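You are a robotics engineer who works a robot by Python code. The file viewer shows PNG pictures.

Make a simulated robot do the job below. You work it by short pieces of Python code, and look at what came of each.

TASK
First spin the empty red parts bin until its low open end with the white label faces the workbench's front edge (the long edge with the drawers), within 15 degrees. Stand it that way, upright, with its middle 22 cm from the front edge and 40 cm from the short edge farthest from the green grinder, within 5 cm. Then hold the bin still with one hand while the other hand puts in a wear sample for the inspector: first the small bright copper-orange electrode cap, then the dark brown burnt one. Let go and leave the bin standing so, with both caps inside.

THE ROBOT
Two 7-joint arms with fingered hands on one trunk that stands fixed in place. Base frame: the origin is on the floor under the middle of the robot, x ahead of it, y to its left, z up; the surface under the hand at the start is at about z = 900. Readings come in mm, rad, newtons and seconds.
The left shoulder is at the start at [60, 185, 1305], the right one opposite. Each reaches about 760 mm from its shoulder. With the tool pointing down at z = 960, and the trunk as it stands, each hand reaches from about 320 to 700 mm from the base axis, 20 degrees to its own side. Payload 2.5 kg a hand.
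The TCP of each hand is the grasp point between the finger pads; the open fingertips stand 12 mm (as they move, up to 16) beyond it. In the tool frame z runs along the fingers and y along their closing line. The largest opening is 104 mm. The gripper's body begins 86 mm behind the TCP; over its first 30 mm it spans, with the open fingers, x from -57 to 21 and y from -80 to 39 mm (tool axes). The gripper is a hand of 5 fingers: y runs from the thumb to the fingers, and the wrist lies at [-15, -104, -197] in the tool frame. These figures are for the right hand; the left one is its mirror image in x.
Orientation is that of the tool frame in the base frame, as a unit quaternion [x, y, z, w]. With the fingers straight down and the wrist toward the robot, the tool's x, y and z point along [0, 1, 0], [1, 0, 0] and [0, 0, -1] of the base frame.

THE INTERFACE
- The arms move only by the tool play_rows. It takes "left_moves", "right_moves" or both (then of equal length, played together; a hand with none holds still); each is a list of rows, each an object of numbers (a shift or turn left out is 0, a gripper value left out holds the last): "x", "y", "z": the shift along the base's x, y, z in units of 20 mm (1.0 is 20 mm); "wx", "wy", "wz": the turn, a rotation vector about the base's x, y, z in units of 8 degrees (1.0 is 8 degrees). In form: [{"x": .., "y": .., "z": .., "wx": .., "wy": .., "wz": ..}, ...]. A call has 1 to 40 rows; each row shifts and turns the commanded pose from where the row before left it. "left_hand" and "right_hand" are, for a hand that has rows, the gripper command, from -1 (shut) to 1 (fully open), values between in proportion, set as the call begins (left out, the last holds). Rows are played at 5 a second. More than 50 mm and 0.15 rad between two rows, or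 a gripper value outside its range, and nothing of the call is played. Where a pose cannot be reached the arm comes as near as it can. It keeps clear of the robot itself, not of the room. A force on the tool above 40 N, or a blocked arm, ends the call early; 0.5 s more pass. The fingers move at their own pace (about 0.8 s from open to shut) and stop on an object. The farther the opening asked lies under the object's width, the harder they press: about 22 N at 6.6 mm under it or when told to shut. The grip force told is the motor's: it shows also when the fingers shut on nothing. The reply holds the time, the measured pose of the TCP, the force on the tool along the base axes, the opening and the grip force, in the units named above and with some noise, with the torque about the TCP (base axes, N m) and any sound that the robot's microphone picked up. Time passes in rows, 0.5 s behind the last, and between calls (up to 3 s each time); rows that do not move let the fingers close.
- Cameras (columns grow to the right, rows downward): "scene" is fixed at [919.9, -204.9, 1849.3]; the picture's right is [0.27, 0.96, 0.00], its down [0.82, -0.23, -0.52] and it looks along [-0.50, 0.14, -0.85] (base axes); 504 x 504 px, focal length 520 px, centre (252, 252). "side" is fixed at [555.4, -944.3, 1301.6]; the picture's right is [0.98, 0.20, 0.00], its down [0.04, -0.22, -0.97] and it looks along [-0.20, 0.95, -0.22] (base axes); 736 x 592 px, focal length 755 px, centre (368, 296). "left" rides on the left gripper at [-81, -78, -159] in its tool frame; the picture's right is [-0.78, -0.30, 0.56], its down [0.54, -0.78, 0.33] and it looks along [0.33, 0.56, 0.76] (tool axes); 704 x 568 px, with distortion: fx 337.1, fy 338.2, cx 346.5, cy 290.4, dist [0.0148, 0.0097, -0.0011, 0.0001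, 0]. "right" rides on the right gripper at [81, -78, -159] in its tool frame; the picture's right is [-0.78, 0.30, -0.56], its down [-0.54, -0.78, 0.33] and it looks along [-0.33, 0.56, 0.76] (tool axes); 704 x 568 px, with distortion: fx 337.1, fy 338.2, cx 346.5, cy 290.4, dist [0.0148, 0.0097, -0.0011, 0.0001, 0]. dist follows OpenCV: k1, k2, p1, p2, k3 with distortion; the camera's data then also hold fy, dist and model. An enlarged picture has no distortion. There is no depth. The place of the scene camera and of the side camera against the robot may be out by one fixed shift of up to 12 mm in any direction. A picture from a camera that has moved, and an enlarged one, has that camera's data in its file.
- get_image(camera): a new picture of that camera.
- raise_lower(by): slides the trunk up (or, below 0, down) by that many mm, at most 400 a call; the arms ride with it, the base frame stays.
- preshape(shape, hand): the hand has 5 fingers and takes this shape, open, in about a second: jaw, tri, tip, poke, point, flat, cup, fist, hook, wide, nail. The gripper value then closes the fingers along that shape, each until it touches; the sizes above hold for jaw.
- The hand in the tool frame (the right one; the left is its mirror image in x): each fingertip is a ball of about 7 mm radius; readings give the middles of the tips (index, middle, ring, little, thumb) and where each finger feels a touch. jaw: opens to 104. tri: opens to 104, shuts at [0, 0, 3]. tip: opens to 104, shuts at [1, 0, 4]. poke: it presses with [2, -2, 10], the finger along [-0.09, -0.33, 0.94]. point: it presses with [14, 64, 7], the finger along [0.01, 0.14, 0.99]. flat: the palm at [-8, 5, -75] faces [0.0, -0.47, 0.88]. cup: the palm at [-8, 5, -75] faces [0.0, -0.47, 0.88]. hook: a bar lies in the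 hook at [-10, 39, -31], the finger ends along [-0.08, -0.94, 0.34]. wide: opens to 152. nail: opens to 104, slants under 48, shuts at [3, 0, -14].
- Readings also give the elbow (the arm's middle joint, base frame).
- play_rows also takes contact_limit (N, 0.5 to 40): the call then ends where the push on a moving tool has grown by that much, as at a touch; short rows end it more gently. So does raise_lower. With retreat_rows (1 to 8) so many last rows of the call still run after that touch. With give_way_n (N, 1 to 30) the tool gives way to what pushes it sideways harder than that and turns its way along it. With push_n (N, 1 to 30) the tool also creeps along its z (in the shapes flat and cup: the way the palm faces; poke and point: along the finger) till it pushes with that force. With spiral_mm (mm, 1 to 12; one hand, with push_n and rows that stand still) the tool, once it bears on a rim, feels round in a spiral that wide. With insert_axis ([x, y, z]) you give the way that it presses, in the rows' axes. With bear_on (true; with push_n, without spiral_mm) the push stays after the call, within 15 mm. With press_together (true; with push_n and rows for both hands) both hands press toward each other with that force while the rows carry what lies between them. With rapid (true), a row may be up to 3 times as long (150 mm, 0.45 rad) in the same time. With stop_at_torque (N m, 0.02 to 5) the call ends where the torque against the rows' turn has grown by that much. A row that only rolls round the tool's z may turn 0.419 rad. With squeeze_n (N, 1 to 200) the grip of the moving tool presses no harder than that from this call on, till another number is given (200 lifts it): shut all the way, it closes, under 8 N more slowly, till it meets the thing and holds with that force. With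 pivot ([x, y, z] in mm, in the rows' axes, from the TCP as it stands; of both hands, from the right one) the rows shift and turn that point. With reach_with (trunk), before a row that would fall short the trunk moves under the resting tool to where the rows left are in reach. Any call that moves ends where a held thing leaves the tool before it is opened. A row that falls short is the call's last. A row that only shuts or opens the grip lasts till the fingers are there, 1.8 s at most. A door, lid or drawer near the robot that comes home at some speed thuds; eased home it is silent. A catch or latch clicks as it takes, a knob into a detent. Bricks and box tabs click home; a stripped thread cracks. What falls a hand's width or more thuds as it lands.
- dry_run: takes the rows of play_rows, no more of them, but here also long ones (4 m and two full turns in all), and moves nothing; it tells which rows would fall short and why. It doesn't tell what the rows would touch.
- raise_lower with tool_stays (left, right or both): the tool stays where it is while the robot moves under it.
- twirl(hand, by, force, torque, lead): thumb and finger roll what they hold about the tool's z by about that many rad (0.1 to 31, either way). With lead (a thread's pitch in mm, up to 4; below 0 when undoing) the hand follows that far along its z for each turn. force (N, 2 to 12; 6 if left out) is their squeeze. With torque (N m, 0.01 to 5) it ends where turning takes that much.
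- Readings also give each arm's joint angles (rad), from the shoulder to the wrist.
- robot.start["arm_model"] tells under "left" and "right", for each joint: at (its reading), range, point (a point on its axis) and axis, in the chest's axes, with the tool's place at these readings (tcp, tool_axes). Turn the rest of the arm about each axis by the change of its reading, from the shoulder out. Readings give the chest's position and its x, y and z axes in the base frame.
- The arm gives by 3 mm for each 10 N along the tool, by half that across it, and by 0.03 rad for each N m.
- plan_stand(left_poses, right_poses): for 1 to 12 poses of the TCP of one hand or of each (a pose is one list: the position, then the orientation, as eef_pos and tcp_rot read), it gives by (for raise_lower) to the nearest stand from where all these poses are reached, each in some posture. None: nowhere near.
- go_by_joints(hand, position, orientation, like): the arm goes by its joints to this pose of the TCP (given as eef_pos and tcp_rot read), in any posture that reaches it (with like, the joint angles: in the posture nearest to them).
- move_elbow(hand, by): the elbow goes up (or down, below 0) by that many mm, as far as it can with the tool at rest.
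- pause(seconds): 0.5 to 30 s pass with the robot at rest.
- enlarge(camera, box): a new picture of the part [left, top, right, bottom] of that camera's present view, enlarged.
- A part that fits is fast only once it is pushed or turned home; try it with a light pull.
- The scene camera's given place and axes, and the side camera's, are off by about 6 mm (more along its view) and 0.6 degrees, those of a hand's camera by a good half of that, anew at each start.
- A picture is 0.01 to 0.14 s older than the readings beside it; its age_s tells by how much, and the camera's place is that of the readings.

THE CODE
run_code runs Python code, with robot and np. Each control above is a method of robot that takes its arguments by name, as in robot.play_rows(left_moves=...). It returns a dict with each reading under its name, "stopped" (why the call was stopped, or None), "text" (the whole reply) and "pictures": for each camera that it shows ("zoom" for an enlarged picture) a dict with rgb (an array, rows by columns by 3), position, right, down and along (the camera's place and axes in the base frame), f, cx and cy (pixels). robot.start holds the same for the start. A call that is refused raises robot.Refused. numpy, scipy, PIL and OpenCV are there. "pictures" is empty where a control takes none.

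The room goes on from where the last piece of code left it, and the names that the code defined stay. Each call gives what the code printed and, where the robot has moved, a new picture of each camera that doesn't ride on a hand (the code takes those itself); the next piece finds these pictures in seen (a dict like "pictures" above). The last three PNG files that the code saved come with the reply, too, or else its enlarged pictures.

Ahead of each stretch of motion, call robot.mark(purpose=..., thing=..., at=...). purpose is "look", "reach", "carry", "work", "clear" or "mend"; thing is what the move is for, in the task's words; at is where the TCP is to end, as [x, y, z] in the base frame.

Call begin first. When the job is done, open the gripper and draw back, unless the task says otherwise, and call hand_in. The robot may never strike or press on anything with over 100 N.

Request:
begin()

```text
The code runs in /workdir/runs/start0.
time_s: 0.0
left_eef_pos: [446.2, -2.6, 1304.2]
left_tcp_rot: [0.707, 0.708, 0.0, 0.0]
left_ft_force: [-0.1, 0.1, 0.1]
left_torque: [0.04, 0.0, 0.01]
left_width: 103.6
left_grasp_force: 0.1
left_shape: jaw
left_fingertips: [[-6.3, 57.5, 3.5], [11.2, 59.2, 3.6], [28.3, 60.2, -0.5], [42.8, 57.4, -19.0], [0.0, -59.2, 2.0]]
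left_joint angles: [1.808, 0.267, -1.105, 1.67, 1.189, -1.934, 1.239]
left_elbow: [315.8, 237.6, 1376.1]
right_eef_pos: [353.8, -316.4, 1315.1]
right_tcp_rot: [0.707, 0.708, 0.0, 0.0]
right_ft_force: [0.1, 0.5, 0.0]
right_torque: [-0.01, 0.0, 0.02]
right_width: 103.6
right_grasp_force: 0.1
right_shape: jaw
right_fingertips: [[6.2, 57.7, 2.6], [-11.0, 59.6, 3.8], [-28.4, 59.2, 0.4], [-43.0, 57.4, -18.2], [0.0, -59.0, 2.1]]
right_joint angles: [0.34, 1.836, 0.344, 2.018, -1.33, 1.487, -2.62]
right_elbow: [51.8, -443.5, 1384.7]
trunk travel left (down, up): [-700.0, 240.0]
chest position: [0.4, -0.0, 1304.6]
chest axes: [[1.0, 0.0, 0.0], [0.0, 1.0, 0.0], [0.0, 0.0, 1.0]]
at 0 s; pictures: scene, side
```

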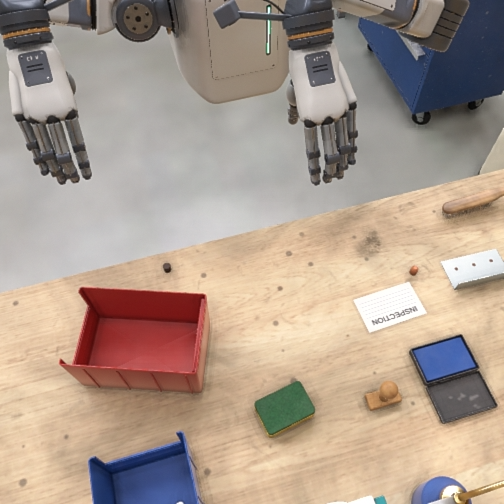

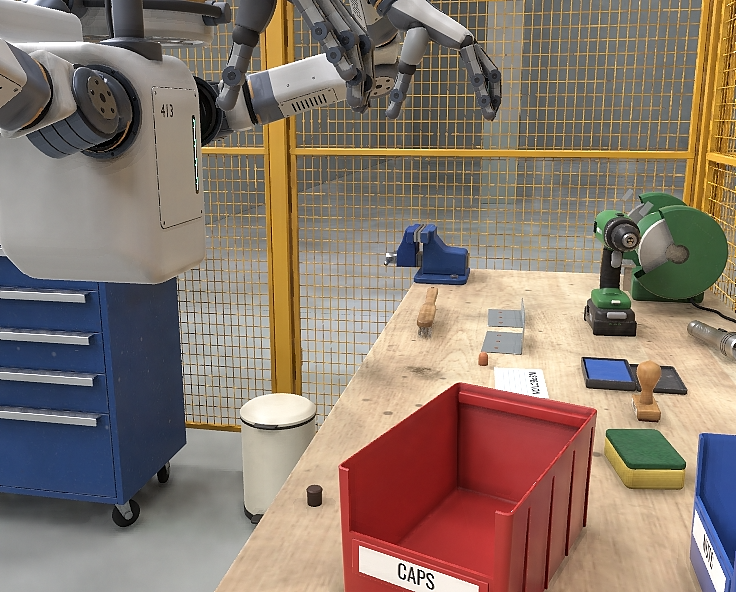

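```python
import numpy as np, cv2, json
from PIL import Image
print(robot.start.keys())
for k,v in robot.start['pictures'].items():
    print(k, {a:(b if a!='rgb' else b.shape) for a,b in v.items()})
print(robot.start['arm_model'])
print(robot.start['text'])
def save(p,name,scale=1):
    im=Image.fromarray(p['rgb'] if isinstance(p,dict) else p)
    if scale!=1: im=im.resize((int(im.width*scale),int(im.height*scale)),Image.LANCZOS)
    im.save(name)
L0=robot.get_image(camera='left')['pictures']['left']
R0=robot.get_image(camera='right')['pictures']['right']
save(L0,'l0.png');save(R0,'r0.png')
print({a:b for a,b in L0.items() if a!='rgb'})
print({a:b for a,b in R0.items() if a!='rgb'})
```

```text
dict_keys(['stopped', 'text', 'time_s', 'left_eef_pos', 'left_tcp_rot', 'left_ft_force', 'left_torque', 'left_width', 'left_grasp_force', 'left_shape', 'left_fingertips', 'left_joint angles', 'left_elbow', 'right_eef_pos', 'right_tcp_rot', 'right_ft_force', 'right_torque', 'right_width', 'right_grasp_force', 'right_shape', 'right_fingertips', 'right_joint angles', 'right_elbow', 'trunk travel left (down, up)', 'chest position', 'chest axes', 'pictures', 'arm_model'])
scene {'position': array([ 919.9, -204.9, 1849.3]), 'right': array([0.2732, 0.9619, 0.    ]), 'down': array([ 0.819 , -0.2326, -0.5246]), 'along': array([-0.5046,  0.1433, -0.8514]), 'f': 520.2, 'cx': 252.0, 'cy': 252.0, 'age_s': 0.017, 'rgb': (504, 504, 3)}
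right {'position': array([ 276.1, -234.6, 1474.2]), 'right': array([ 0.2968, -0.7757,  0.557 ]), 'down': array([-0.7763, -0.5357, -0.3324]), 'along': array([ 0.5562, -0.3337, -0.7612]), 'f': 337.1, 'cx': 346.5, 'cy': 290.4, 'fy': 338.2, 'dist': array([ 0.0148,  0.0097, -0.0011,  0.0001,  0.    ]), 'model': 'radial', 'age_s': 0.046, 'rgb': (568, 704, 3)}
left {'position': array([ 367.2,  -83.2, 1464.9]), 'right': array([-0.2945, -0.777 , -0.5564]), 'down': array([-0.7775,  0.5333, -0.3332]), 'along': array([ 0.5556,  0.3345, -0.7613]), 'f': 337.1, 'cx': 346.5, 'cy': 290.4, 'fy': 338.2, 'dist': array([ 0.0148,  0.0097, -0.0011,  0.0001,  0.    ]), 'model': 'radial', 'age_s': 0.022, 'rgb': (568, 704, 3)}
side {'position': array([ 555.4, -944.3, 1301.6]), 'right': array([0.9797, 0.2006, 0.    ]), 'down': array([ 0.0447, -0.2184, -0.9748]), 'along': array([-0.1955,  0.955 , -0.2229]), 'f': 755.2, 'cx': 368.0, 'cy': 296.0, 'age_s': 0.037, 'rgb': (592, 736, 3)}
{'left': {'at': [1.80799, 0.26791, -1.10497, 1.67028, 1.18839, -1.93365, 1.23953], 'range': [[-1.15192, 2.96706], [-0.40143, 2.56563], [-2.56563, 2.56563], [0.03491, 2.51327], [-2.86234, 2.86234], [-2.00713, 2.00713], [-3.00197, 3.00197]], 'point': [[60.0, 126.2, 0.0], [60.0, 185.0, 0.0], [135.9, 206.4, 18.4], [315.6, 239.2, 71.0], [337.0, 169.3, 115.4], [342.4, 13.0, 198.0], [375.5, 13.0, 154.0]], 'axis': [[0.0, -1.0, 0.0], [-0.235, 0.0, 0.972], [-0.9373, -0.2647, -0.2267], [0.3255, -0.4331, -0.8405], [-0.0305, 0.8836, -0.4672], [-0.7553, -0.3265, -0.5682], [-0.6012, 0.0001, 0.7991]], 'slides': [False, False, False, False, False, False, False], 'tcp': [446.7, -2.0, 0.7], 'tool_axes': [[-0.0009, 1.0, -0.0008], [1.0, 0.0009, -0.0008], [-0.0008, -0.0008, -1.0]]}, 'right': {'at': [0.34086, 1.83644, 0.34435, 2.01743, -1.32942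, 1.48772, -2.62044], 'range': [[-1.15192, 2.96706], [-0.40143, 2.56563], [-2.56563, 2.56563], [0.03491, 2.51327], [-2.86234, 2.86234], [-2.00713, 2.00713], [-3.00197, 3.00197]], 'point': [[60.0, -126.2, 0.0], [60.0, -185.0, 0.0], [52.9, -263.2, 20.0], [51.9, -443.8, 79.2], [118.6, -419.1, 126.8], [249.4, -331.3, 207.1], [282.5, -331.3, 163.1]], 'axis': [[0.0, -1.0, 0.0], [-0.9425, 0.0, -0.3343], [-0.0878, -0.9649, 0.2474], [-0.6218, 0.2471, 0.7432], [0.7398, 0.4967, 0.4539], [-0.3981, 0.867, -0.2998], [0.6018, 0.0002, -0.7986]], 'slides': [False, False, False, False, False, False, False], 'tcp': [353.8, -316.2, 9.8], 'tool_axes': [[-0.0006, 1.0, -0.0001], [1.0, 0.0006, 0.0], [0.0, -0.0001, -1.0]]}}
time_s: 0.0
left_eef_pos: [446.2, -2.6, 1304.2]
left_tcp_rot: [0.707, 0.708, 0.0, 0.0]
left_ft_force: [-0.1, 0.1, 0.1]
left_torque: [0.04, 0.0, 0.01]
left_width: 103.6
left_grasp_force: 0.1
left_shape: jaw
left_fingertips: [[-6.3, 57.5, 3.5], [11.2, 59.2, 3.6], [28.3, 60.2, -0.5], [42.8, 57.4, -19.0], [0.0, -59.2, 2.0]]
left_joint angles: [1.808, 0.267, -1.105, 1.67, 1.189, -1.934, 1.239]
left_elbow: [315.8, 237.6, 1376.1]
right_eef_pos: [353.8, -316.4, 1315.1]
right_tcp_rot: [0.707, 0.708, 0.0, 0.0]
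right_ft_force: [0.1, 0.5, 0.0]
right_torque: [-0.01, 0.0, 0.02]
right_width: 103.6
right_grasp_force: 0.1
right_shape: jaw
right_fingertips: [[6.2, 57.7, 2.6], [-11.0, 59.6, 3.8], [-28.4, 59.2, 0.4], [-43.0, 57.4, -18.2], [0.0, -59.0, 2.1]]
right_joint angles: [0.34, 1.836, 0.344, 2.018, -1.33, 1.487, -2.62]
right_elbow: [51.8, -443.5, 1384.7]
trunk travel left (down, up): [-700.0, 240.0]
chest position: [0.4, -0.0, 1304.6]
chest axes: [[1.0, 0.0, 0.0], [0.0, 1.0, 0.0], [0.0, 0.0, 1.0]]
{'position': array([ 367.2,  -83.2, 1464.9]), 'right': array([-0.2945, -0.777 , -0.5564]), 'down': array([-0.7775,  0.5333, -0.3332]), 'along': array([ 0.5556,  0.3345, -0.7613]), 'f': 337.1, 'cx': 346.5, 'cy': 290.4, 'fy': 338.2, 'dist': array([ 0.0148,  0.0097, -0.0011,  0.0001,  0.    ]), 'model': 'radial', 'age_s': 0.022}
{'position': array([ 276.1, -234.6, 1474.2]), 'right': array([ 0.2968, -0.7757,  0.557 ]), 'down': array([-0.7763, -0.5357, -0.3324]), 'along': array([ 0.5562, -0.3337, -0.7612]), 'f': 337.1, 'cx': 346.5, 'cy': 290.4, 'fy': 338.2, 'dist': array([ 0.0148,  0.0097, -0.0011,  0.0001,  0.    ]), 'model': 'radial', 'age_s': 0.046}
at 0 s; pictures: l0.png, r0.png
```

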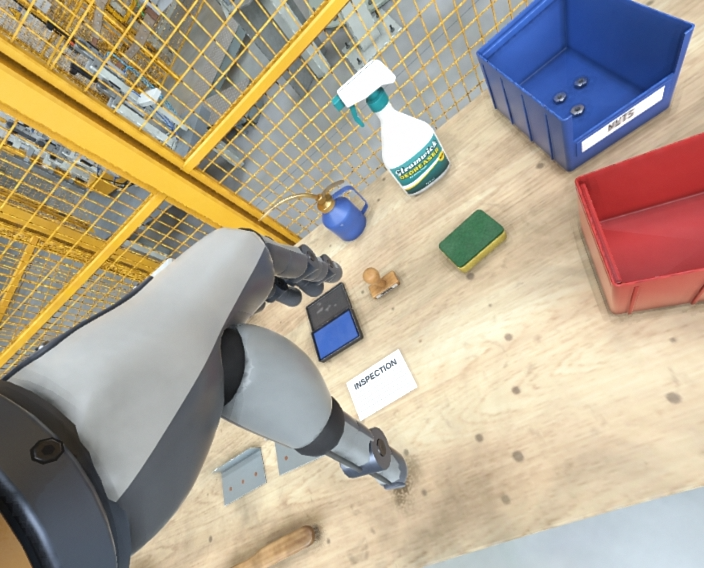

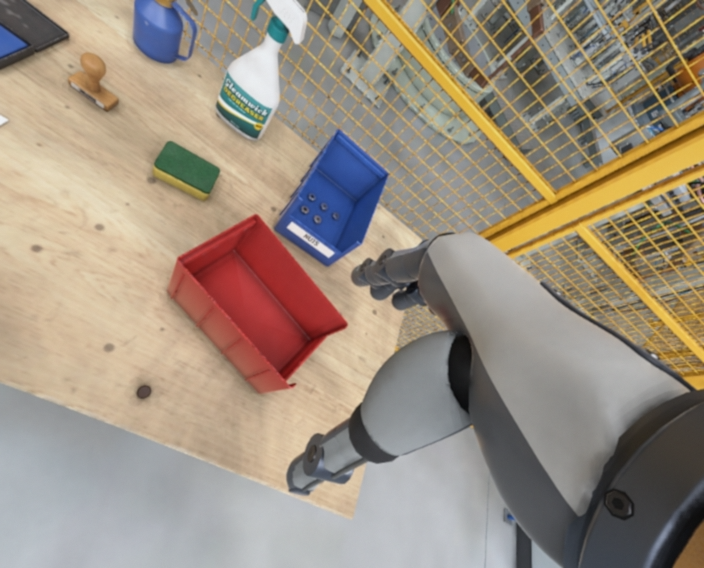

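```python
S0=robot.start['pictures']['scene']; D0=robot.start['pictures']['side']
def ray(p,u,v):
    fx=p['f']; fy=p.get('fy',fx)
    if 'dist' in p and p['dist'] is not None:
        K=np.array([[fx,0,p['cx']],[0,fy,p['cy']],[0,0,1]])
        xy=cv2.undistortPoints(np.array([[[u,v]]],float),K,np.array(p['dist'],float))[0,0]
    else: xy=np.array([(u-p['cx'])/fx,(v-p['cy'])/fy])
    d=np.array(p['right'])*xy[0]+np.array(p['down'])*xy[1]+np.array(p['along'])
    return np.array(p['position'],float),d/np.linalg.norm(d)
def onz(p,u,v,z=900):
    o,d=ray(p,u,v); return o+d*(z-o[2])/d[2]
def proj(p,X):
    X=np.array(X,float)-p['position']
    c=np.array([X@p['right'],X@p['down'],X@p['along']])
    x,y=c[0]/c[2],c[1]/c[2]
    if 'dist' in p and p['dist'] is not None:
        k1,k2,p1,p2,k3=p['dist']; r2=x*x+y*y
        s=1+k1*r2+k2*r2*r2+k3*r2**3
        x,y=x*s+2*p1*x*y+p2*(r2+2*x*x), y*s+p1*(r2+2*y*y)+2*p2*x*y
    return np.array([p['cx']+p['f']*x,p['cy']+p.get('fy',p['f'])*y])
def tri(*obs):
    A=np.zeros((3,3));b=np.zeros(3);R=[]
    for p,u,v in obs:
        o,d=ray(p,u,v);M=np.eye(3)-np.outer(d,d);A+=M;b+=M@o;R.append((o,M))
    X=np.linalg.solve(A,b)
    return X.round(1),[round(float(np.linalg.norm(M@(X-o))),1) for o,M in R]
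def zoom(cam,box,name=None):
    p=robot.enlarge(camera=cam,box=box)['pictures']['zoom']
    if name: save(p,name)
    return p
Zs=zoom('scene',[50,240,230,420],'zs.png')
Zd=zoom('side',[290,360,620,592],'zd.png')
Zr=zoom('right',[120,190,400,530],'zr.png')
for z in (Zs,Zd,Zr): print({a:(b if a!='rgb' else b.shape) for a,b in z.items()})
```

```text
{'position': array([ 919.9, -204.9, 1849.3]), 'right': array([0.2732, 0.9619, 0.    ]), 'down': array([ 0.819 , -0.2326, -0.5246]), 'along': array([-0.5046,  0.1433, -0.8514]), 'f': 1456.6, 'cx': 565.6, 'cy': 33.6, 'age_s': 0.017, 'rgb': (504, 504, 3)}
{'position': array([ 555.4, -944.3, 1301.6]), 'right': array([0.9797, 0.2006, 0.    ]), 'down': array([ 0.0447, -0.2184, -0.9748]), 'along': array([-0.1955,  0.955 , -0.2229]), 'f': 1684.3, 'cx': 174.0, 'cy': -68.2, 'age_s': 0.037, 'rgb': (592, 736, 3)}
{'position': array([ 276.1, -234.6, 1474.2]), 'right': array([ 0.2968, -0.7757,  0.557 ]), 'down': array([-0.7763, -0.5357, -0.3324]), 'along': array([ 0.5562, -0.3337, -0.7612]), 'f': 570.2, 'cx': 496.6, 'cy': 168.7, 'age_s': 0.046, 'rgb': (570, 704, 3)}
at 0 s; pictures: zs.png, zd.png, zr.png
```

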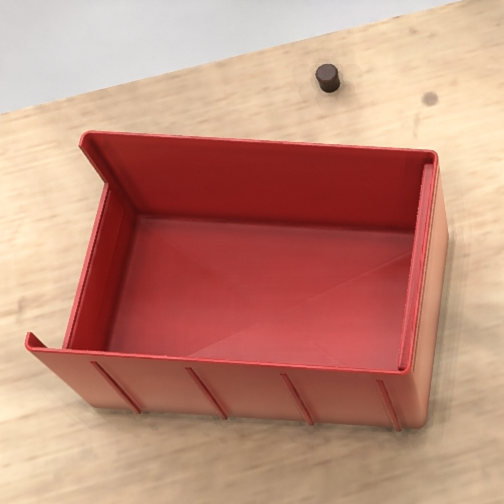

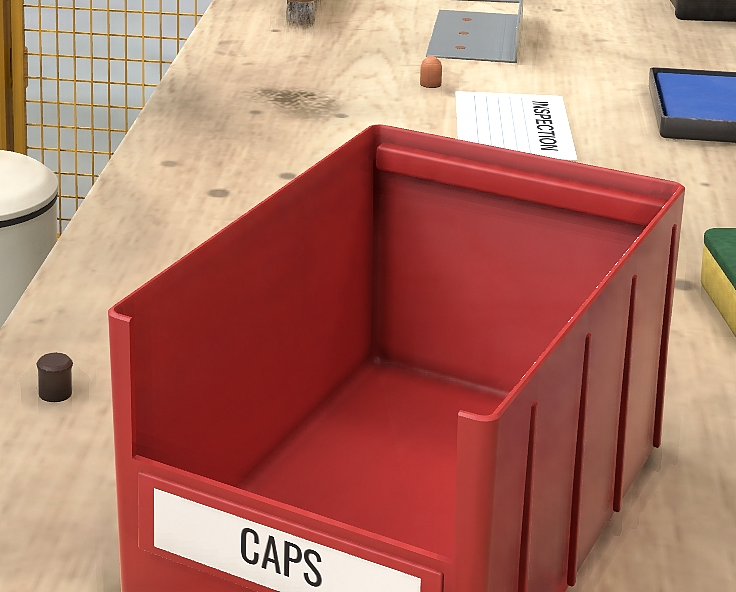

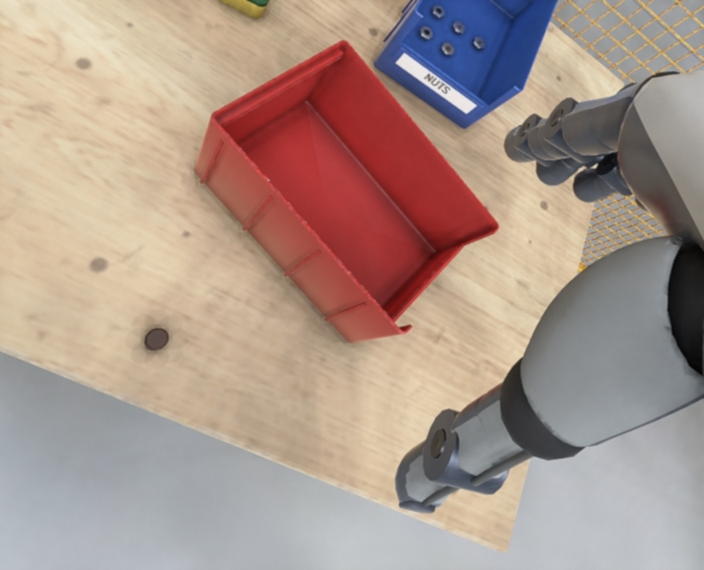

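```python
pts={'A':[(436,153),(375,126),(213,113)],'B':[(410,373),(683,185),(345,41)],'C':[(26,346),(496,419),(498,228)],'D':[(84,132),(110,311),(406,333)],'dark':[(328,72),(54,360),(157,339)]}
for k,v in pts.items():
    print(k,tri((Zs,*v[0]),(Zd,*v[1]),(Zr,*v[2])), tri((Zs,*v[0]),(Zd,*v[1])), tri((Zd,*v[1]),(Zr,*v[2])),tri((Zs,*v[0]),(Zr,*v[2])))
print('corner',onz(Zr,507,550), onz(Zr,0,351), onz(Zr,527,465), onz(Zr,593,205),onz(Zr,582,264))
print('scene edge',onz(S0,0,292),onz(S0,503,168))
print('left edge',onz(L0,432,567),onz(L0,703,487))
print('side edge',onz(D0,215,591),onz(D0,415,283))
Zs2=zoom('scene',[370,230,454,314],'zs2.png')
Zd2=zoom('side',[430,320,554,420],'zd2.png')
Zd3=zoom('side',[260,450,384,550],'zd3.png')
```

```text
A (array([ 494.7, -178.2, 1029. ]), [8.9, 3.5, 10.7]) (array([ 496. , -169.4, 1029. ]), [0.3, 0.3]) (array([ 493.2, -187.6, 1033.3]), [4.4, 4.4]) (array([ 493.7, -178.4, 1022. ]), [9.2, 9.2])
B (array([ 630.2, -227.1, 1028.4]), [10.7, 5.0, 12.6]) (array([ 633. , -216.8, 1028.9]), [2.0, 2.0]) (array([ 628.1, -237.8, 1032.2]), [5.8, 5.8]) (array([ 628.5, -227.6, 1022.1]), [11.1, 11.1])
C (array([ 550.9, -441.8, 1026.7]), [12.1, 7.3, 14.6]) (array([ 555.1, -430.3, 1024.1]), [3.2, 3.2]) (array([ 550.9, -453. , 1030.6]), [7.9, 7.9]) (array([ 546.6, -443.2, 1022.7]), [12.7, 12.7])
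D (array([ 415.4, -393.1, 1028.5]), [12.1, 3.4, 13.9]) (array([ 416.8, -382.1, 1024.3]), [0.9, 0.9]) (array([ 415.1, -403.2, 1033.2]), [6.0, 6.0]) (array([ 413.1, -394.9, 1023.9]), [12.7, 12.7])
dark (array([ 349.8, -236.7,  921.8]), [11.3, 3.8, 13.6]) (array([ 350.7, -226.1,  918.8]), [1.6, 1.6]) (array([ 349.2, -247.2,  929.2]), [6.0, 6.0]) (array([ 346.1, -238. ,  908.7]), [11.6, 11.6])
corner [ 301.16751635 -651.14273819  900.        ] [ 297.12132179 -162.17436718  900.        ] [ 383.17946979 -649.53587857  900.        ] [ 740.80244761 -650.90033949  900.        ] [ 644.81980193 -656.96011821  900.        ]
scene edge [ 308.88000485 -567.44073405  900.        ] [294.58380663 593.70491099 900.        ]
left edge [296.73333042 192.50886564 900.        ] [ 299.47489612 -142.12563434  900.        ]
side edge [ 304.91827444 -392.77512657  900.        ] [291.78853904 948.05355445 900.        ]
at 0 s; pictures: zs2.png, zd2.png, zd3.png
```

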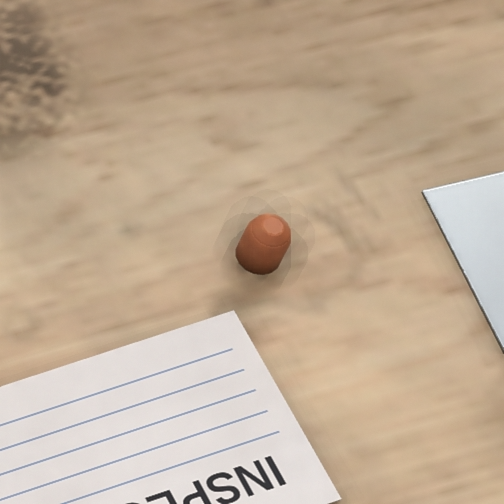

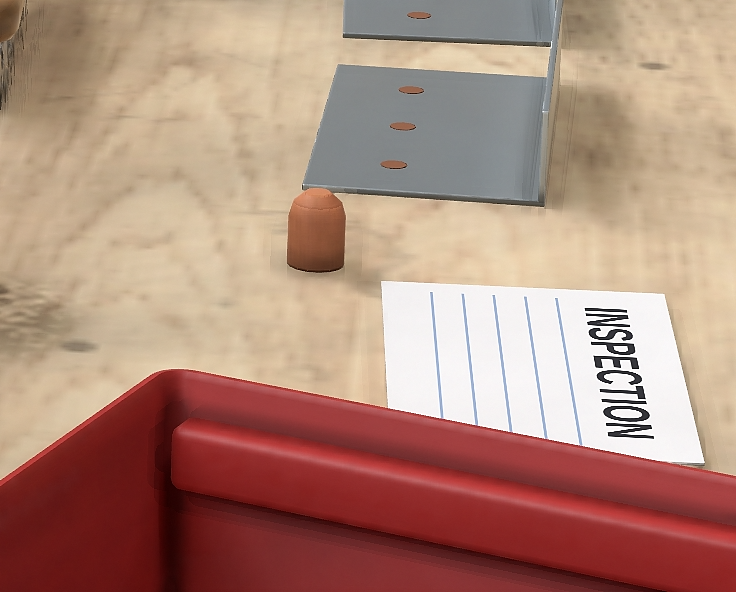

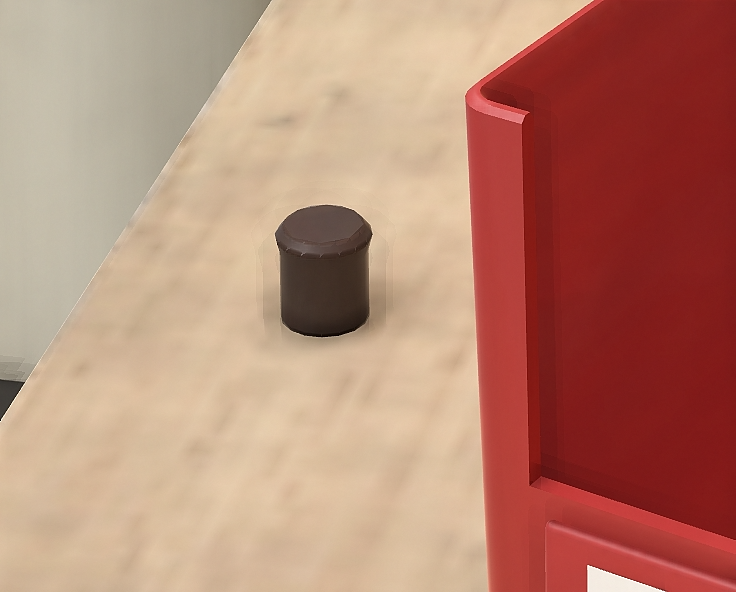

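```python
def projN(p,X):
    X=np.asarray(X,float)-p['position']
    cz=X@p['along']; x=(X@p['right'])/cz; y=(X@p['down'])/cz
    if 'dist' in p and p['dist'] is not None:
        k1,k2,p1,p2,k3=p['dist']; r2=x*x+y*y
        s=1+k1*r2+k2*r2*r2+k3*r2**3
        x,y=x*s+2*p1*x*y+p2*(r2+2*x*x), y*s+p1*(r2+2*y*y)+2*p2*x*y
    u=p['cx']+p['f']*x; v=p['cy']+p.get('fy',p['f'])*y
    u=np.where(cz>0,u,-1e4)
    return np.stack([u,v],-1)
def rect(p,x0=250,x1=1000,y0=-720,y1=600,z=900,res=1.0):
    xs=np.arange(x1,x0,-res); ys=np.arange(y1,y0,-res)
    Y,X=np.meshgrid(ys,xs)
    P=np.stack([X,Y,np.full_like(X,z)],-1)
    uv=projN(p,P).astype(np.float32)
    return cv2.remap(p['rgb'],uv[...,0],uv[...,1],cv2.INTER_CUBIC)
for n,p in (('s',S0),('l',L0),('r',R0)):
    save(rect(p),f'rect_{n}.png')
```

```text
at 0 s; pictures: rect_s.png, rect_l.png, rect_r.png
```

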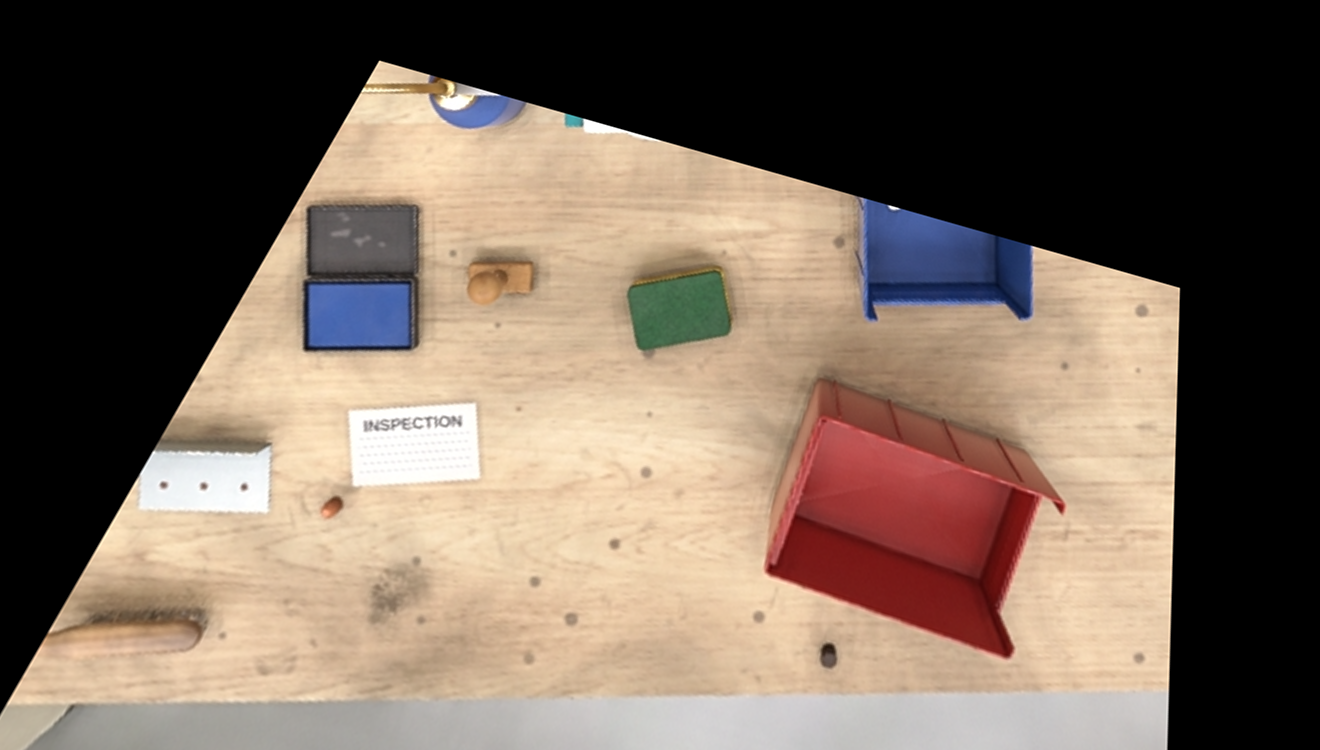

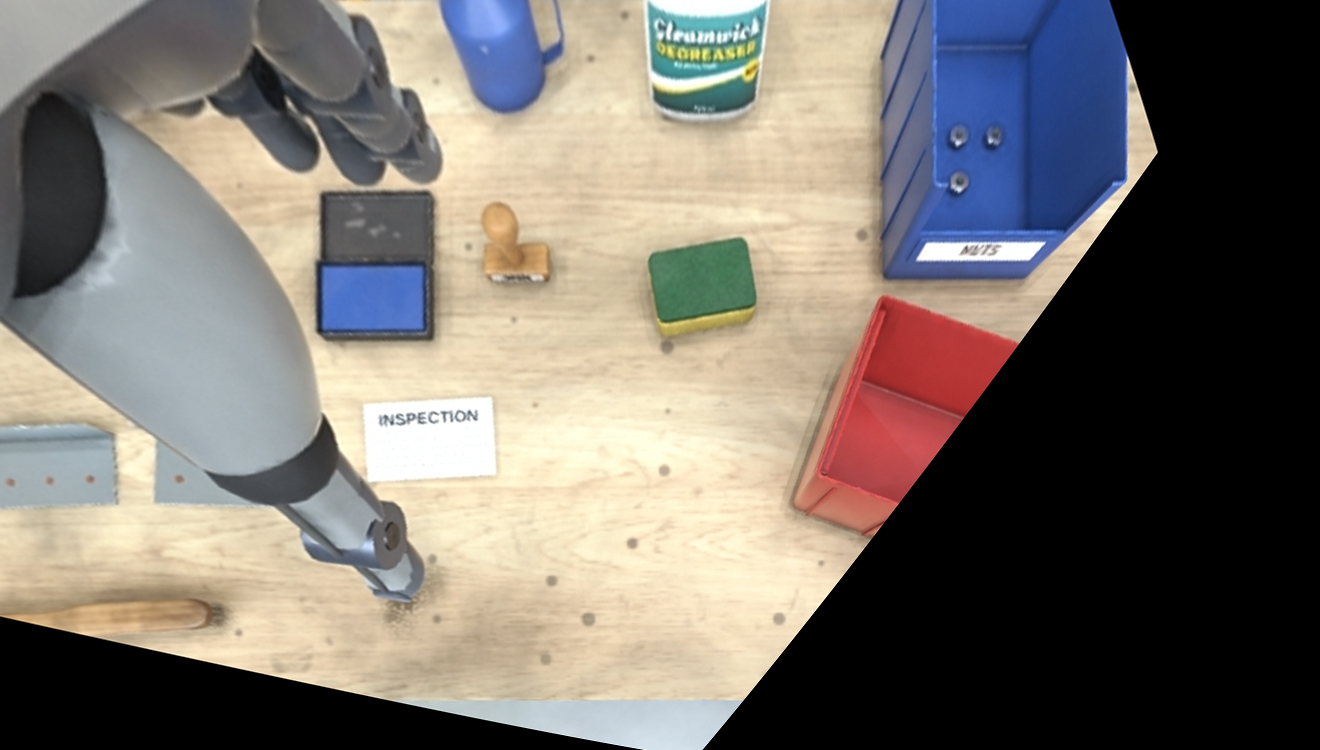

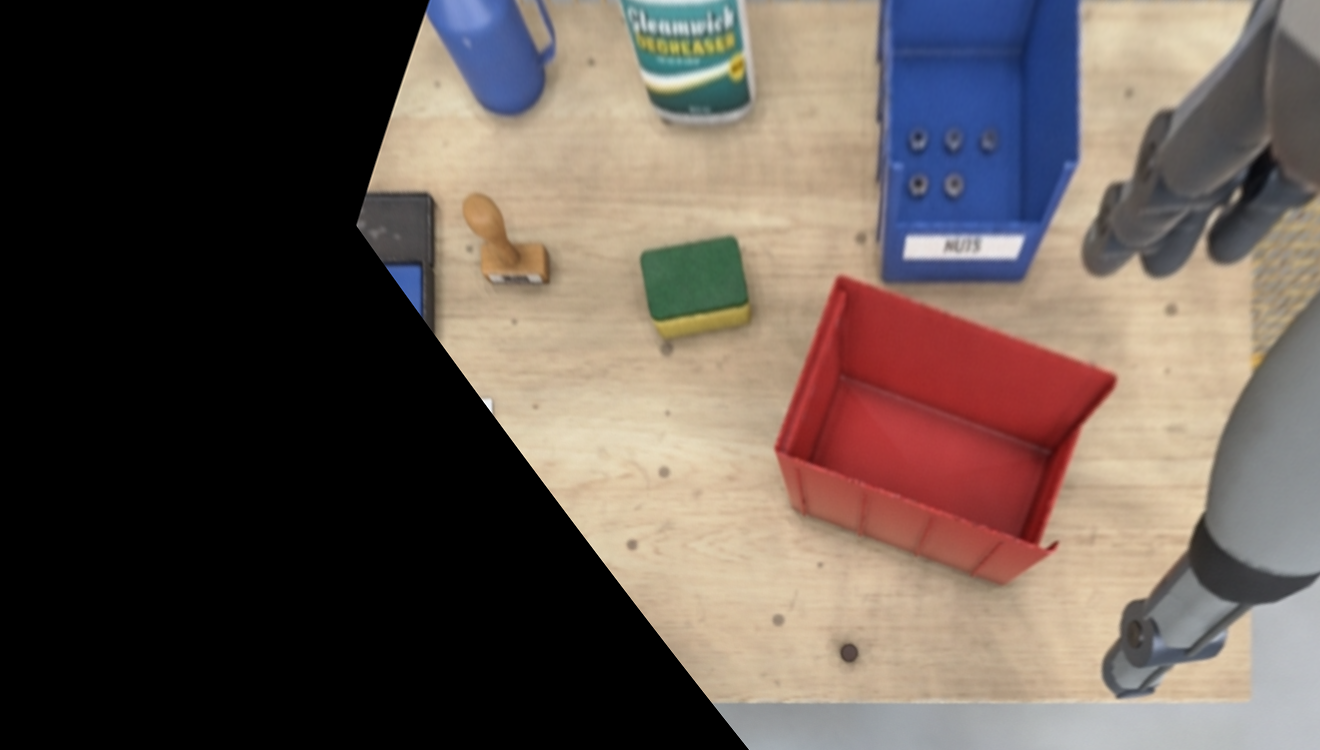

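```python
from scipy.optimize import least_squares
from scipy.spatial.transform import Rotation as Rot
def r2w(c,r): return np.array([1000-r,600-c,900.])
def refine_knot(im,c,r,w=9):
    g=cv2.GaussianBlur(im.astype(float).mean(2),(0,0),1.0)
    c=int(c);r=int(r)
    pa=g[r-w:r+w+1,c-w:c+w+1]; bg=np.percentile(pa,70); d=np.clip(bg-pa-0.35*(bg-pa.min()),0,None)
    yy,xx=np.mgrid[-w:w+1,-w:w+1]
    return c+(d*xx).sum()/d.sum(), r+(d*yy).sum()/d.sum()
RS,RL,RR=rect(S0),rect(L0),rect(R0)
kn={'k1':[(646,472),(664,470),(664,472)],'k2':[(614,544),(632,543),(632,545)],'k3':[(535,581),(552,581),None],'k4':[(571,619),(588,619),None],
'k5':[(529,658),(545,659),None],'k6':[(759,617),(779,619),(778,620)],'k7':[(839,242),(862,235),(860,239)],'k8':[(453,254),(468,246),(468,247)],'k9':[(1142,311),None,(1171,310)],'k11':[(222,635),(239,633),None]}
obs=[] # (cam name, pic, point name, uv)
for k,v in kn.items():
    for (cn,p,im),q in zip((('s',S0,RS),('l',L0,RL),('r',R0,RR)),v):
        if q: obs.append((cn,p,k,proj(p,r2w(*refine_knot(im,*q)))))
for k,v in pts.items():
    obs+= [('s',Zs,k,np.array(v[0],float)),('d',Zd,k,np.array(v[1],float)),('r',Zr,k,np.array(v[2],float))]
# card corners
cc={'c1':[(349,410),(363,404)],'c2':[(477,403),(492,397)],'c3':[(480,479),(497,474)],'c4':[(353,486),(368,482)]}
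for k,v in cc.items():
    obs+=[('s',S0,k,proj(S0,r2w(*v[0]))),('l',L0,k,proj(L0,r2w(*v[1])))]
obs+=[('d',Zd2,'c4',np.array([381.,281])),('d',Zd2,'c1',np.array([665.,294])),('d',Zd2,'c2',np.array([704.,463])),('s',Zs2,'c4',np.array([234.,311]))]
obs+=[('d',Zd,'k4',np.array([218.,193])),('d',Zd,'k5',np.array([170.,164])),('d',Zd,'k3',np.array([288.,176]))]
obs+=[('d',Zd2,'cop',np.array([317.,191])),('s',Zs2,'cop',np.array([272.,227]))]
def adj(p,c):
    q=dict(p); R=Rot.from_rotvec(c[3:6]).as_matrix()
    q['position']=p['position']+c[:3]
    for a in ('right','down','along'): q[a]=R@p[a]
    return q
def bundle(obs,planar,extra=None):
    names=sorted({o[2] for o in obs}); cams=['s','d','l','r']
    X0=[]
    for n in names:
        oo=[o for o in obs if o[2]==n]
        X0.append(onz(oo[0][1],*oo[0][3]) if planar(n) else tri(*[(o[1],*o[3]) for o in oo])[0])
    x0=np.r_[np.zeros(24),np.ravel(X0),900.]
    def f(x):
        C={c:x[6*i:6*i+6] for i,c in enumerate(cams)}; P=dict(zip(names,x[24:-1].reshape(-1,3))); r=[]
        for cn,p,k,uv in obs:
            sig=max(0.5,0.5*p['f']/600)
            r+=list((proj(adj(p,C[cn]),P[k])-uv)/sig)
        for c in cams:
            s=(9,0.0105) if c in 'sd' else (2.5,0.005)
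            r+=list(C[c][:3]/s[0])+list(C[c][3:]/s[1])
        for n in names:
            if planar(n): r.append((P[n][2]-x[-1])/0.3)
        r.append((x[-1]-900)/3)
        return np.array(r)
    s=least_squares(f,x0,loss='soft_l1'); x=s.x
    return {c:x[6*i:6*i+6] for i,c in enumerate(cams)},dict(zip(names,x[24:-1].reshape(-1,3))),x[-1],f(x)
CAL,PT,zt,res=bundle(obs,lambda n:n[0] in 'kc' and n!='cop')
np.set_printoptions(precision=3,suppress=True,linewidth=150)
print(CAL,zt)
for k,v in PT.items(): print(k,v.round(1))
for o,r in zip(obs,res[:2*len(obs)].reshape(-1,2)):
    if np.abs(r).max()>1.5: print(o[0],o[2],r)
```

```text
{'s': array([ 9.712, -5.929, 17.107, -0.014,  0.003,  0.001]), 'd': array([-7.348, -8.109, -1.676, -0.009,  0.008, -0.006]), 'l': array([ 0.486, -0.565, -0.414,  0.002,  0.002,  0.002]), 'r': array([-0.561,  1.686, -1.741, -0.001, -0.004,  0.003])} 902.5526621094341
A [ 492.5 -186.7 1025.2]
B [ 629.  -236.2 1023. ]
C [ 549.4 -454.4 1023.7]
D [ 413.  -405.5 1026.2]
c1 [593.5 235.8 902.6]
c2 [600.1 107.3 902.6]
c3 [523.8 103.1 902.6]
c4 [516.9 231.8 902.6]
cop [499.4 249.6 922.5]
dark [ 346.6 -248.   919.5]
k1 [528.1 -63.2 902.5]
k11 [366.6 361.8 902.5]
k2 [456.  -31.6 902.5]
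k3 [418.6  48.7 902.5]
k4 [380.4  12.3 902.5]
k5 [341.4  55.2 902.6]
k6 [ 381.  -177.3  902.6]
k7 [ 762.7 -260.1  902.5]
k8 [750.9 131.4 902.5]
k9 [ 692.  -568.3  902.6]
d A [ 2.206 -1.738]
r A [-0.143  1.831]
s B [-1.72  -0.148]
d C [-4.139  0.346]
r C [ 0.45  -2.221]
s dark [-1.667 -0.86 ]
at 0 s; pictures: none, as the robot has not moved
```

```python
def cal(p,c): return adj(p,CAL[c])
Zb=zoom('side',[440,370,610,507],'zb.png')
Zb2=zoom('scene',[150,285,260,395],'zb2.png')
Zh=zoom('side',[200,0,520,160],'zh.png')
def Rtool(yaw,pitch=0,roll=0):
    R0_=np.array([[0,1,0],[1,0,0],[0,0,-1.]])
    return Rot.from_euler('z',yaw,degrees=True)*Rot.from_matrix(R0_)*Rot.from_euler('x',pitch,degrees=True)*Rot.from_euler('y',roll,degrees=True)
def pose(p,R): return list(map(float,p))+list(map(float,R.as_quat()))
print(robot.plan_stand(right_poses=[pose([561,-211,1010],Rtool(70)),pose([600,-225,1010],Rtool(35)),pose([637,-250,1010],Rtool(0))],
 left_poses=[pose([499,250,912],Rtool(-10)),pose([470,-235,920],Rtool(-30)),pose([347,-248,912],Rtool(-45))])['text'])
```

```text
by: -100.0
at 0 s; pictures: scene, side, zb.png, zb2.png, zh.png
```

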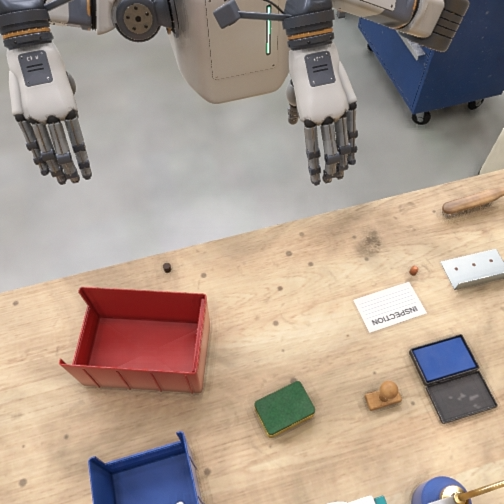

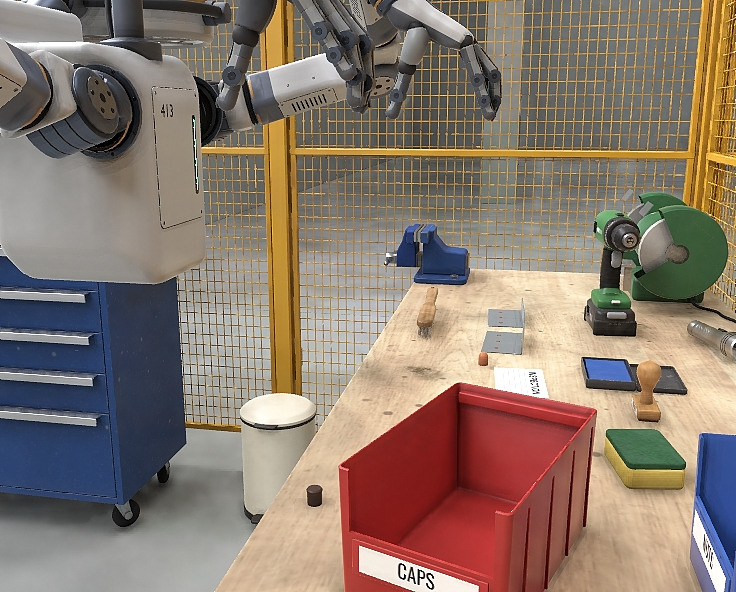

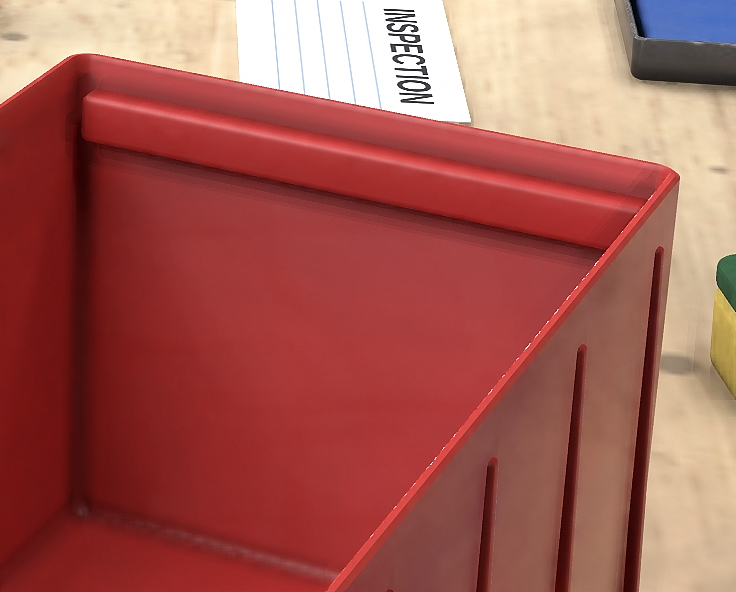

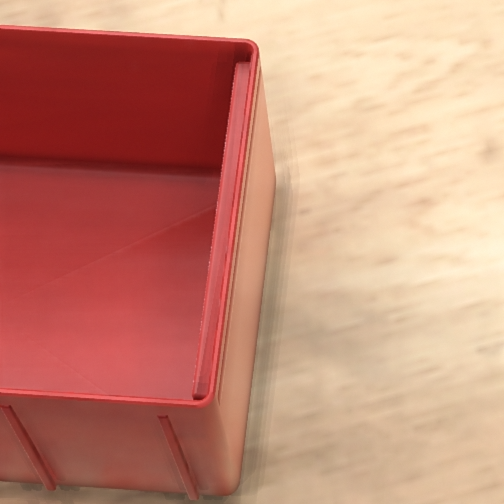

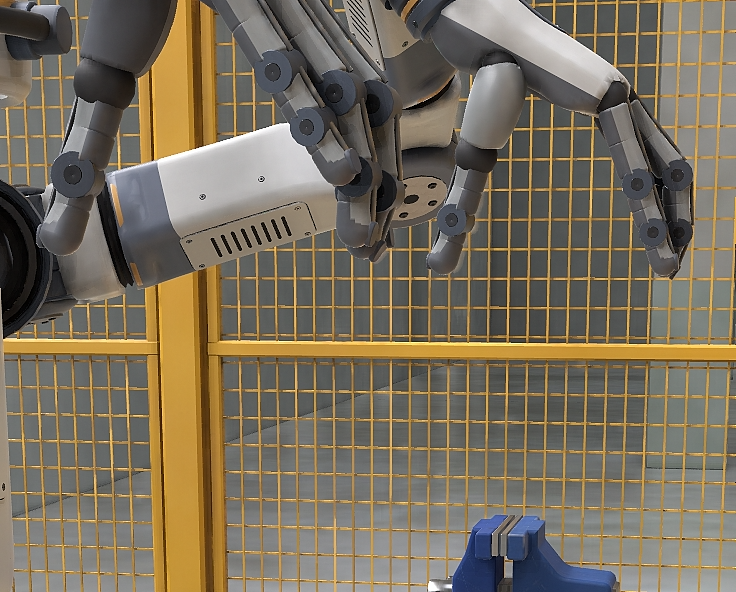

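```python
st=robot.start
def tips(r,h):
    R=Rot.from_quat(r[h+'_tcp_rot']); return np.array(r[h+'_eef_pos'])+R.apply(np.array(r[h+'_fingertips']))
Zf=zoom('scene',[0,90,400,210])
Zf1=zoom('scene',[10,110,110,210]);Zf2=zoom('scene',[275,95,375,195])
def overlay(p,P,name,rad=None):
    im=p['rgb'].copy()
    for X in P:
        uv=proj(p,X); d=(np.array(X)-p['position'])@p['along']
        cv2.circle(im,(int(round(uv[0])),int(round(uv[1]))),int(round(rad*p['f']/d)) if rad else 2,(0,255,0),1)
    if name: save(im,name)
    return im
T=np.r_[tips(st,'left'),tips(st,'right')]
overlay(cal(Zh,'d'),T,'o1.png',7)
save(np.hstack([overlay(cal(Zf1,'s'),T,None,7),overlay(cal(Zf2,'s'),T,None,7)]),'o2.png')
# ledge
a,b=PT['A'],PT['B']; n=np.array([np.cos(np.radians(70)),np.sin(np.radians(70)),0])
def onplane(p,u,v,X0,n):
    o,d=ray(p,u,v); return o+d*((X0-o)@n)/(d@n)
for uv,off in (((350,106),0),((350,150),-9),((350,190),-9)):
    print(onplane(cal(Zb,'d'),*uv,a+off*n,n))
```

```text
[ 556.737 -210.081 1023.896]
[ 557.017 -219.76  1016.623]
[ 557.375 -219.89  1006.73 ]
at 0 s; pictures: o1.png, o2.png
```

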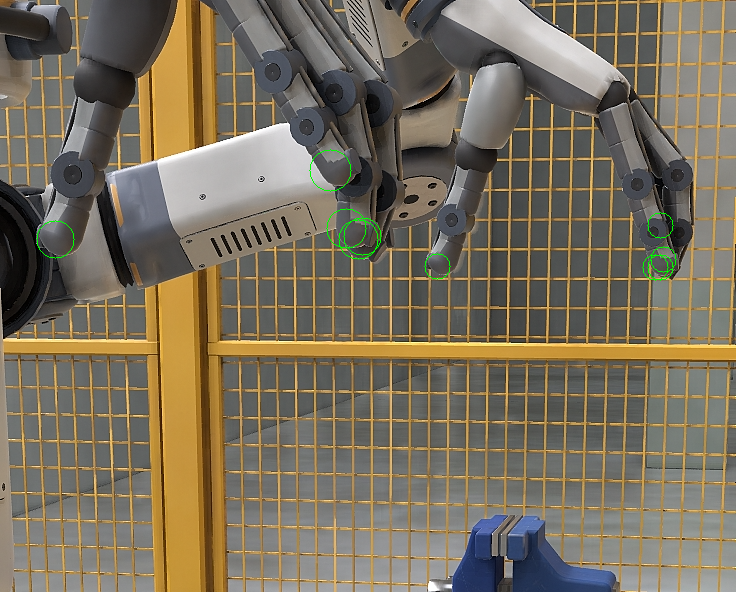

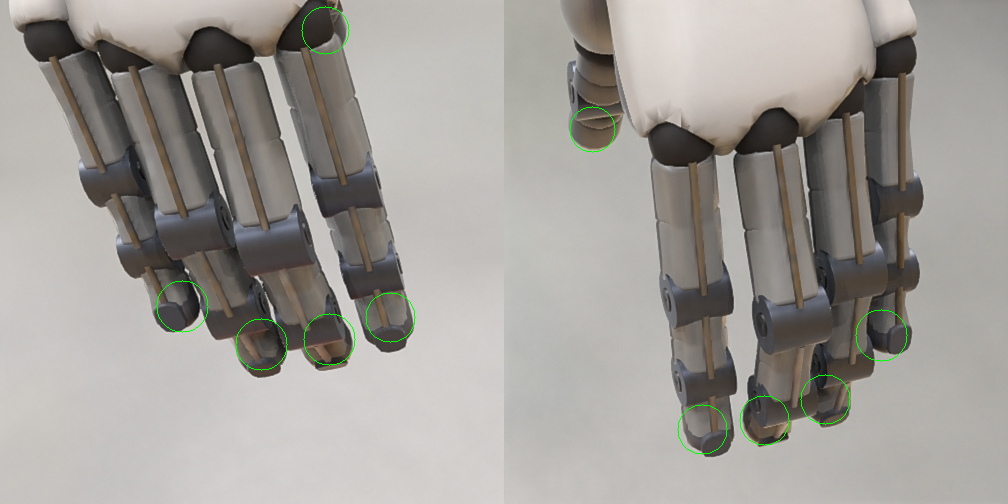

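```python
AM=st['arm_model']
def fk(h,q,cz=1304.6):
    m=AM[h]; R=np.eye(3); t=np.zeros(3); P=[]
    for i in range(7):
        p=np.array(m['point'][i]); a=np.array(m['axis'][i]); a=a/np.linalg.norm(a)
        P.append(R@p+t)
        Ri=Rot.from_rotvec(a*(q[i]-m['at'][i])).as_matrix()
        t=t+R@(p-Ri@p); R=R@Ri
    off=np.array([0,0,cz])
    return R@np.array(m['tcp'])+t+off, Rot.from_matrix(R@np.array(m['tool_axes']).T), np.array(P)+off
def ik(h,p,R,q0,cz):
    rg=np.array(AM[h]['range']); q0=np.clip(q0,rg[:,0]+1e-3,rg[:,1]-1e-3)
    def f(q):
        pp,RR_,_=fk(h,q,cz); return np.r_[(pp-p),200*(RR_*R.inv()).as_rotvec(),0.5*(q-q0)]
    s=least_squares(f,q0,bounds=(rg[:,0],rg[:,1])); return s.x,np.linalg.norm(s.fun[:6])
def wristd(h,p,R,cz):
    w=np.array(p)+R.apply([-15 if h=='right' else 15,-104,-197]); s=np.array([60,-185 if h=='right' else 185,cz]); return w.round(0),round(np.linalg.norm(w-s))
for cz in (1205,1175,1145):
    print('cz',cz)
    q=np.array(st['right_joint angles'])
    for p,R in (([561,-211,1100],Rtool(70)),([561,-211,1012],Rtool(70)),([600,-225,1012],Rtool(35)),([633,-250,1012],Rtool(0))):
        q,e=ik('right',np.array(p),R,q,cz); print('R',p,wristd('right',p,R,cz),q.round(2),round(e,1),fk('right',q,cz)[2][3].round())
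    q=np.array(st['left_joint angles'])
    for p,R in (([499,250,912],Rtool(-10)),([470,-235,1060],Rtool(-30)),([470,-235,920],Rtool(-30)),([347,-248,912],Rtool(-45)),([347,-248,912],Rtool(-70)),([347,-248,912],Rtool(-90))):
        q,e=ik('left',np.array(p),R,q,cz); print('L',p,wristd('left',p,R,cz),q.round(2),round(e,1),fk('left',q,cz)[2][3].round())
# chest extent
print(tri((cal(S0,'s'),287,88),(cal(D0,'d'),204,268)),tri((cal(S0,'s'),215,102),(cal(D0,'d'),160,283)))
```

```text
cz 1205
R [561, -211, 1100] (array([ 540., -314., 1297.]), 505) [-0.62  2.48  0.36  1.87 -1.57  0.15 -3.  ] 124.8 [ 202. -345. 1371.]
R [561, -211, 1012] (array([ 540., -314., 1209.]), 497) [-1.05  2.57  0.32  1.12 -2.86 -0.92 -1.74] 32.9 [ 269. -327. 1303.]
R [600, -225, 1012] (array([ 523., -297., 1209.]), 477) [-1.    2.57  0.3   1.25 -2.86 -0.49 -1.29] 32.8 [ 263. -327. 1313.]
R [633, -250, 1012] (array([ 529., -265., 1209.]), 476) [-0.98  2.57  0.26  1.36 -2.86 -0.08 -0.86] 58.0 [ 261. -328. 1316.]
L [499, 250, 912] (array([ 399.,  283., 1109.]), 366) [ 1.17  1.13 -1.42  1.78  0.99 -0.85  0.64] 0.0 [ 183.  421. 1157.]
L [470, -235, 1060] (array([ 387., -170., 1257.]), 486) [ 1.61 -0.34 -1.4   0.99  1.04 -1.28  0.84] 0.0 [ 307.   75. 1219.]
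L [470, -235, 920] (array([ 387., -170., 1117.]), 491) [ 1.33 -0.35 -1.61  0.94  0.85 -1.05  0.94] 0.0 [ 300.   74. 1146.]
L [347, -248, 912] (array([ 284., -164., 1109.]), 426) [ 1.3  -0.27 -1.69  1.44  0.75 -1.14  1.09] 0.0 [ 305.   95. 1134.]
L [347, -248, 912] (array([ 326., -145., 1109.]), 434) [ 1.31 -0.19 -1.65  1.38  1.04 -0.9   0.48] 0.0 [ 312.  114. 1135.]
L [347, -248, 912] (array([ 362., -144., 1109.]), 457) [ 1.25 -0.2  -1.55  1.23  1.35 -0.91 -0.18] 0.0 [ 307.  111. 1122.]
cz 1175
R [561, -211, 1100] (array([ 540., -314., 1297.]), 511) [-0.76  2.3   0.77  1.84 -1.57  0.57 -3.  ] 131.4 [ 201. -378. 1303.]
R [561, -211, 1012] (array([ 540., -314., 1209.]), 498) [-0.98  2.57  0.3   1.12 -2.86 -0.97 -1.71] 35.8 [ 262. -327. 1286.]
R [600, -225, 1012] (array([ 523., -297., 1209.]), 478) [-0.93  2.57  0.27  1.25 -2.86 -0.53 -1.26] 37.0 [ 255. -328. 1297.]
R [633, -250, 1012] (array([ 529., -265., 1209.]), 477) [-0.9   2.57  0.23  1.37 -2.86 -0.13 -0.84] 63.0 [ 252. -328. 1301.]
L [499, 250, 912] (array([ 399.,  283., 1109.]), 359) [ 1.22  1.15 -1.37  1.81  1.05 -0.93  0.61] 0.0 [ 181.  424. 1135.]
L [470, -235, 1060] (array([ 387., -170., 1257.]), 490) [ 1.68 -0.36 -1.36  0.95  1.1  -1.31  0.81] 0.0 [ 304.   72. 1207.]
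L [470, -235, 920] (array([ 387., -170., 1117.]), 486) [ 1.4  -0.34 -1.58  0.98  0.9  -1.1   0.94] 0.0 [ 305.   77. 1133.]
L [347, -248, 912] (array([ 284., -164., 1109.]), 420) [ 1.37 -0.26 -1.65  1.47  0.82 -1.19  1.09] 0.0 [ 310.   95. 1123.]
L [347, -248, 912] (array([ 326., -145., 1109.]), 429) [ 1.36 -0.19 -1.6   1.42  1.08 -0.96  0.48] 0.0 [ 316.  116. 1119.]
L [347, -248, 912] (array([ 362., -144., 1109.]), 451) [ 1.3  -0.2  -1.5   1.27  1.37 -0.97 -0.15] 0.0 [ 311.  112. 1106.]
cz 1145
R [561, -211, 1100] (array([ 540., -314., 1297.]), 519) [-0.96  2.22  1.18  1.77 -1.57  0.88 -3.  ] 136.5 [ 210. -389. 1241.]
R [561, -211, 1012] (array([ 540., -314., 1209.]), 501) [-0.92  2.57  0.29  1.11 -2.86 -1.02 -1.67] 39.4 [ 255. -327. 1268.]
R [600, -225, 1012] (array([ 523., -297., 1209.]), 481) [-0.86  2.57  0.25  1.25 -2.86 -0.58 -1.24] 41.8 [ 246. -328. 1280.]
R [633, -250, 1012] (array([ 529., -265., 1209.]), 480) [-0.83  2.57  0.2   1.38 -2.86 -0.18 -0.82] 68.5 [ 242. -329. 1284.]
L [499, 250, 912] (array([ 399.,  283., 1109.]), 355) [ 1.26  1.16 -1.32  1.83  1.11 -1.01  0.58] 0.0 [ 180.  425. 1112.]
L [470, -235, 1060] (array([ 387., -170., 1257.]), 496) [ 1.75 -0.38 -1.33  0.89  1.15 -1.34  0.77] 0.0 [ 299.   67. 1194.]
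L [470, -235, 920] (array([ 387., -170., 1117.]), 484) [ 1.47 -0.33 -1.55  1.01  0.96 -1.14  0.93] 0.0 [ 308.   79. 1120.]
L [347, -248, 912] (array([ 284., -164., 1109.]), 416) [ 1.44 -0.26 -1.6   1.5   0.89 -1.22  1.08] 0.0 [ 313.   95. 1112.]
L [347, -248, 912] (array([ 326., -145., 1109.]), 425) [ 1.41 -0.18 -1.54  1.44  1.13 -1.02  0.47] 0.0 [ 318.  116. 1103.]
L [347, -248, 912] (array([ 362., -144., 1109.]), 448) [ 1.35 -0.2  -1.45  1.29  1.39 -1.03 -0.13] 0.0 [ 315.  112. 1089.]
(array([  82.9,   96.9, 1083.5]), [2.6, 2.6]) (array([  93. ,  -66.5, 1095.7]), [2.4, 2.4])
at 0 s; pictures: none, as the robot has not moved
```

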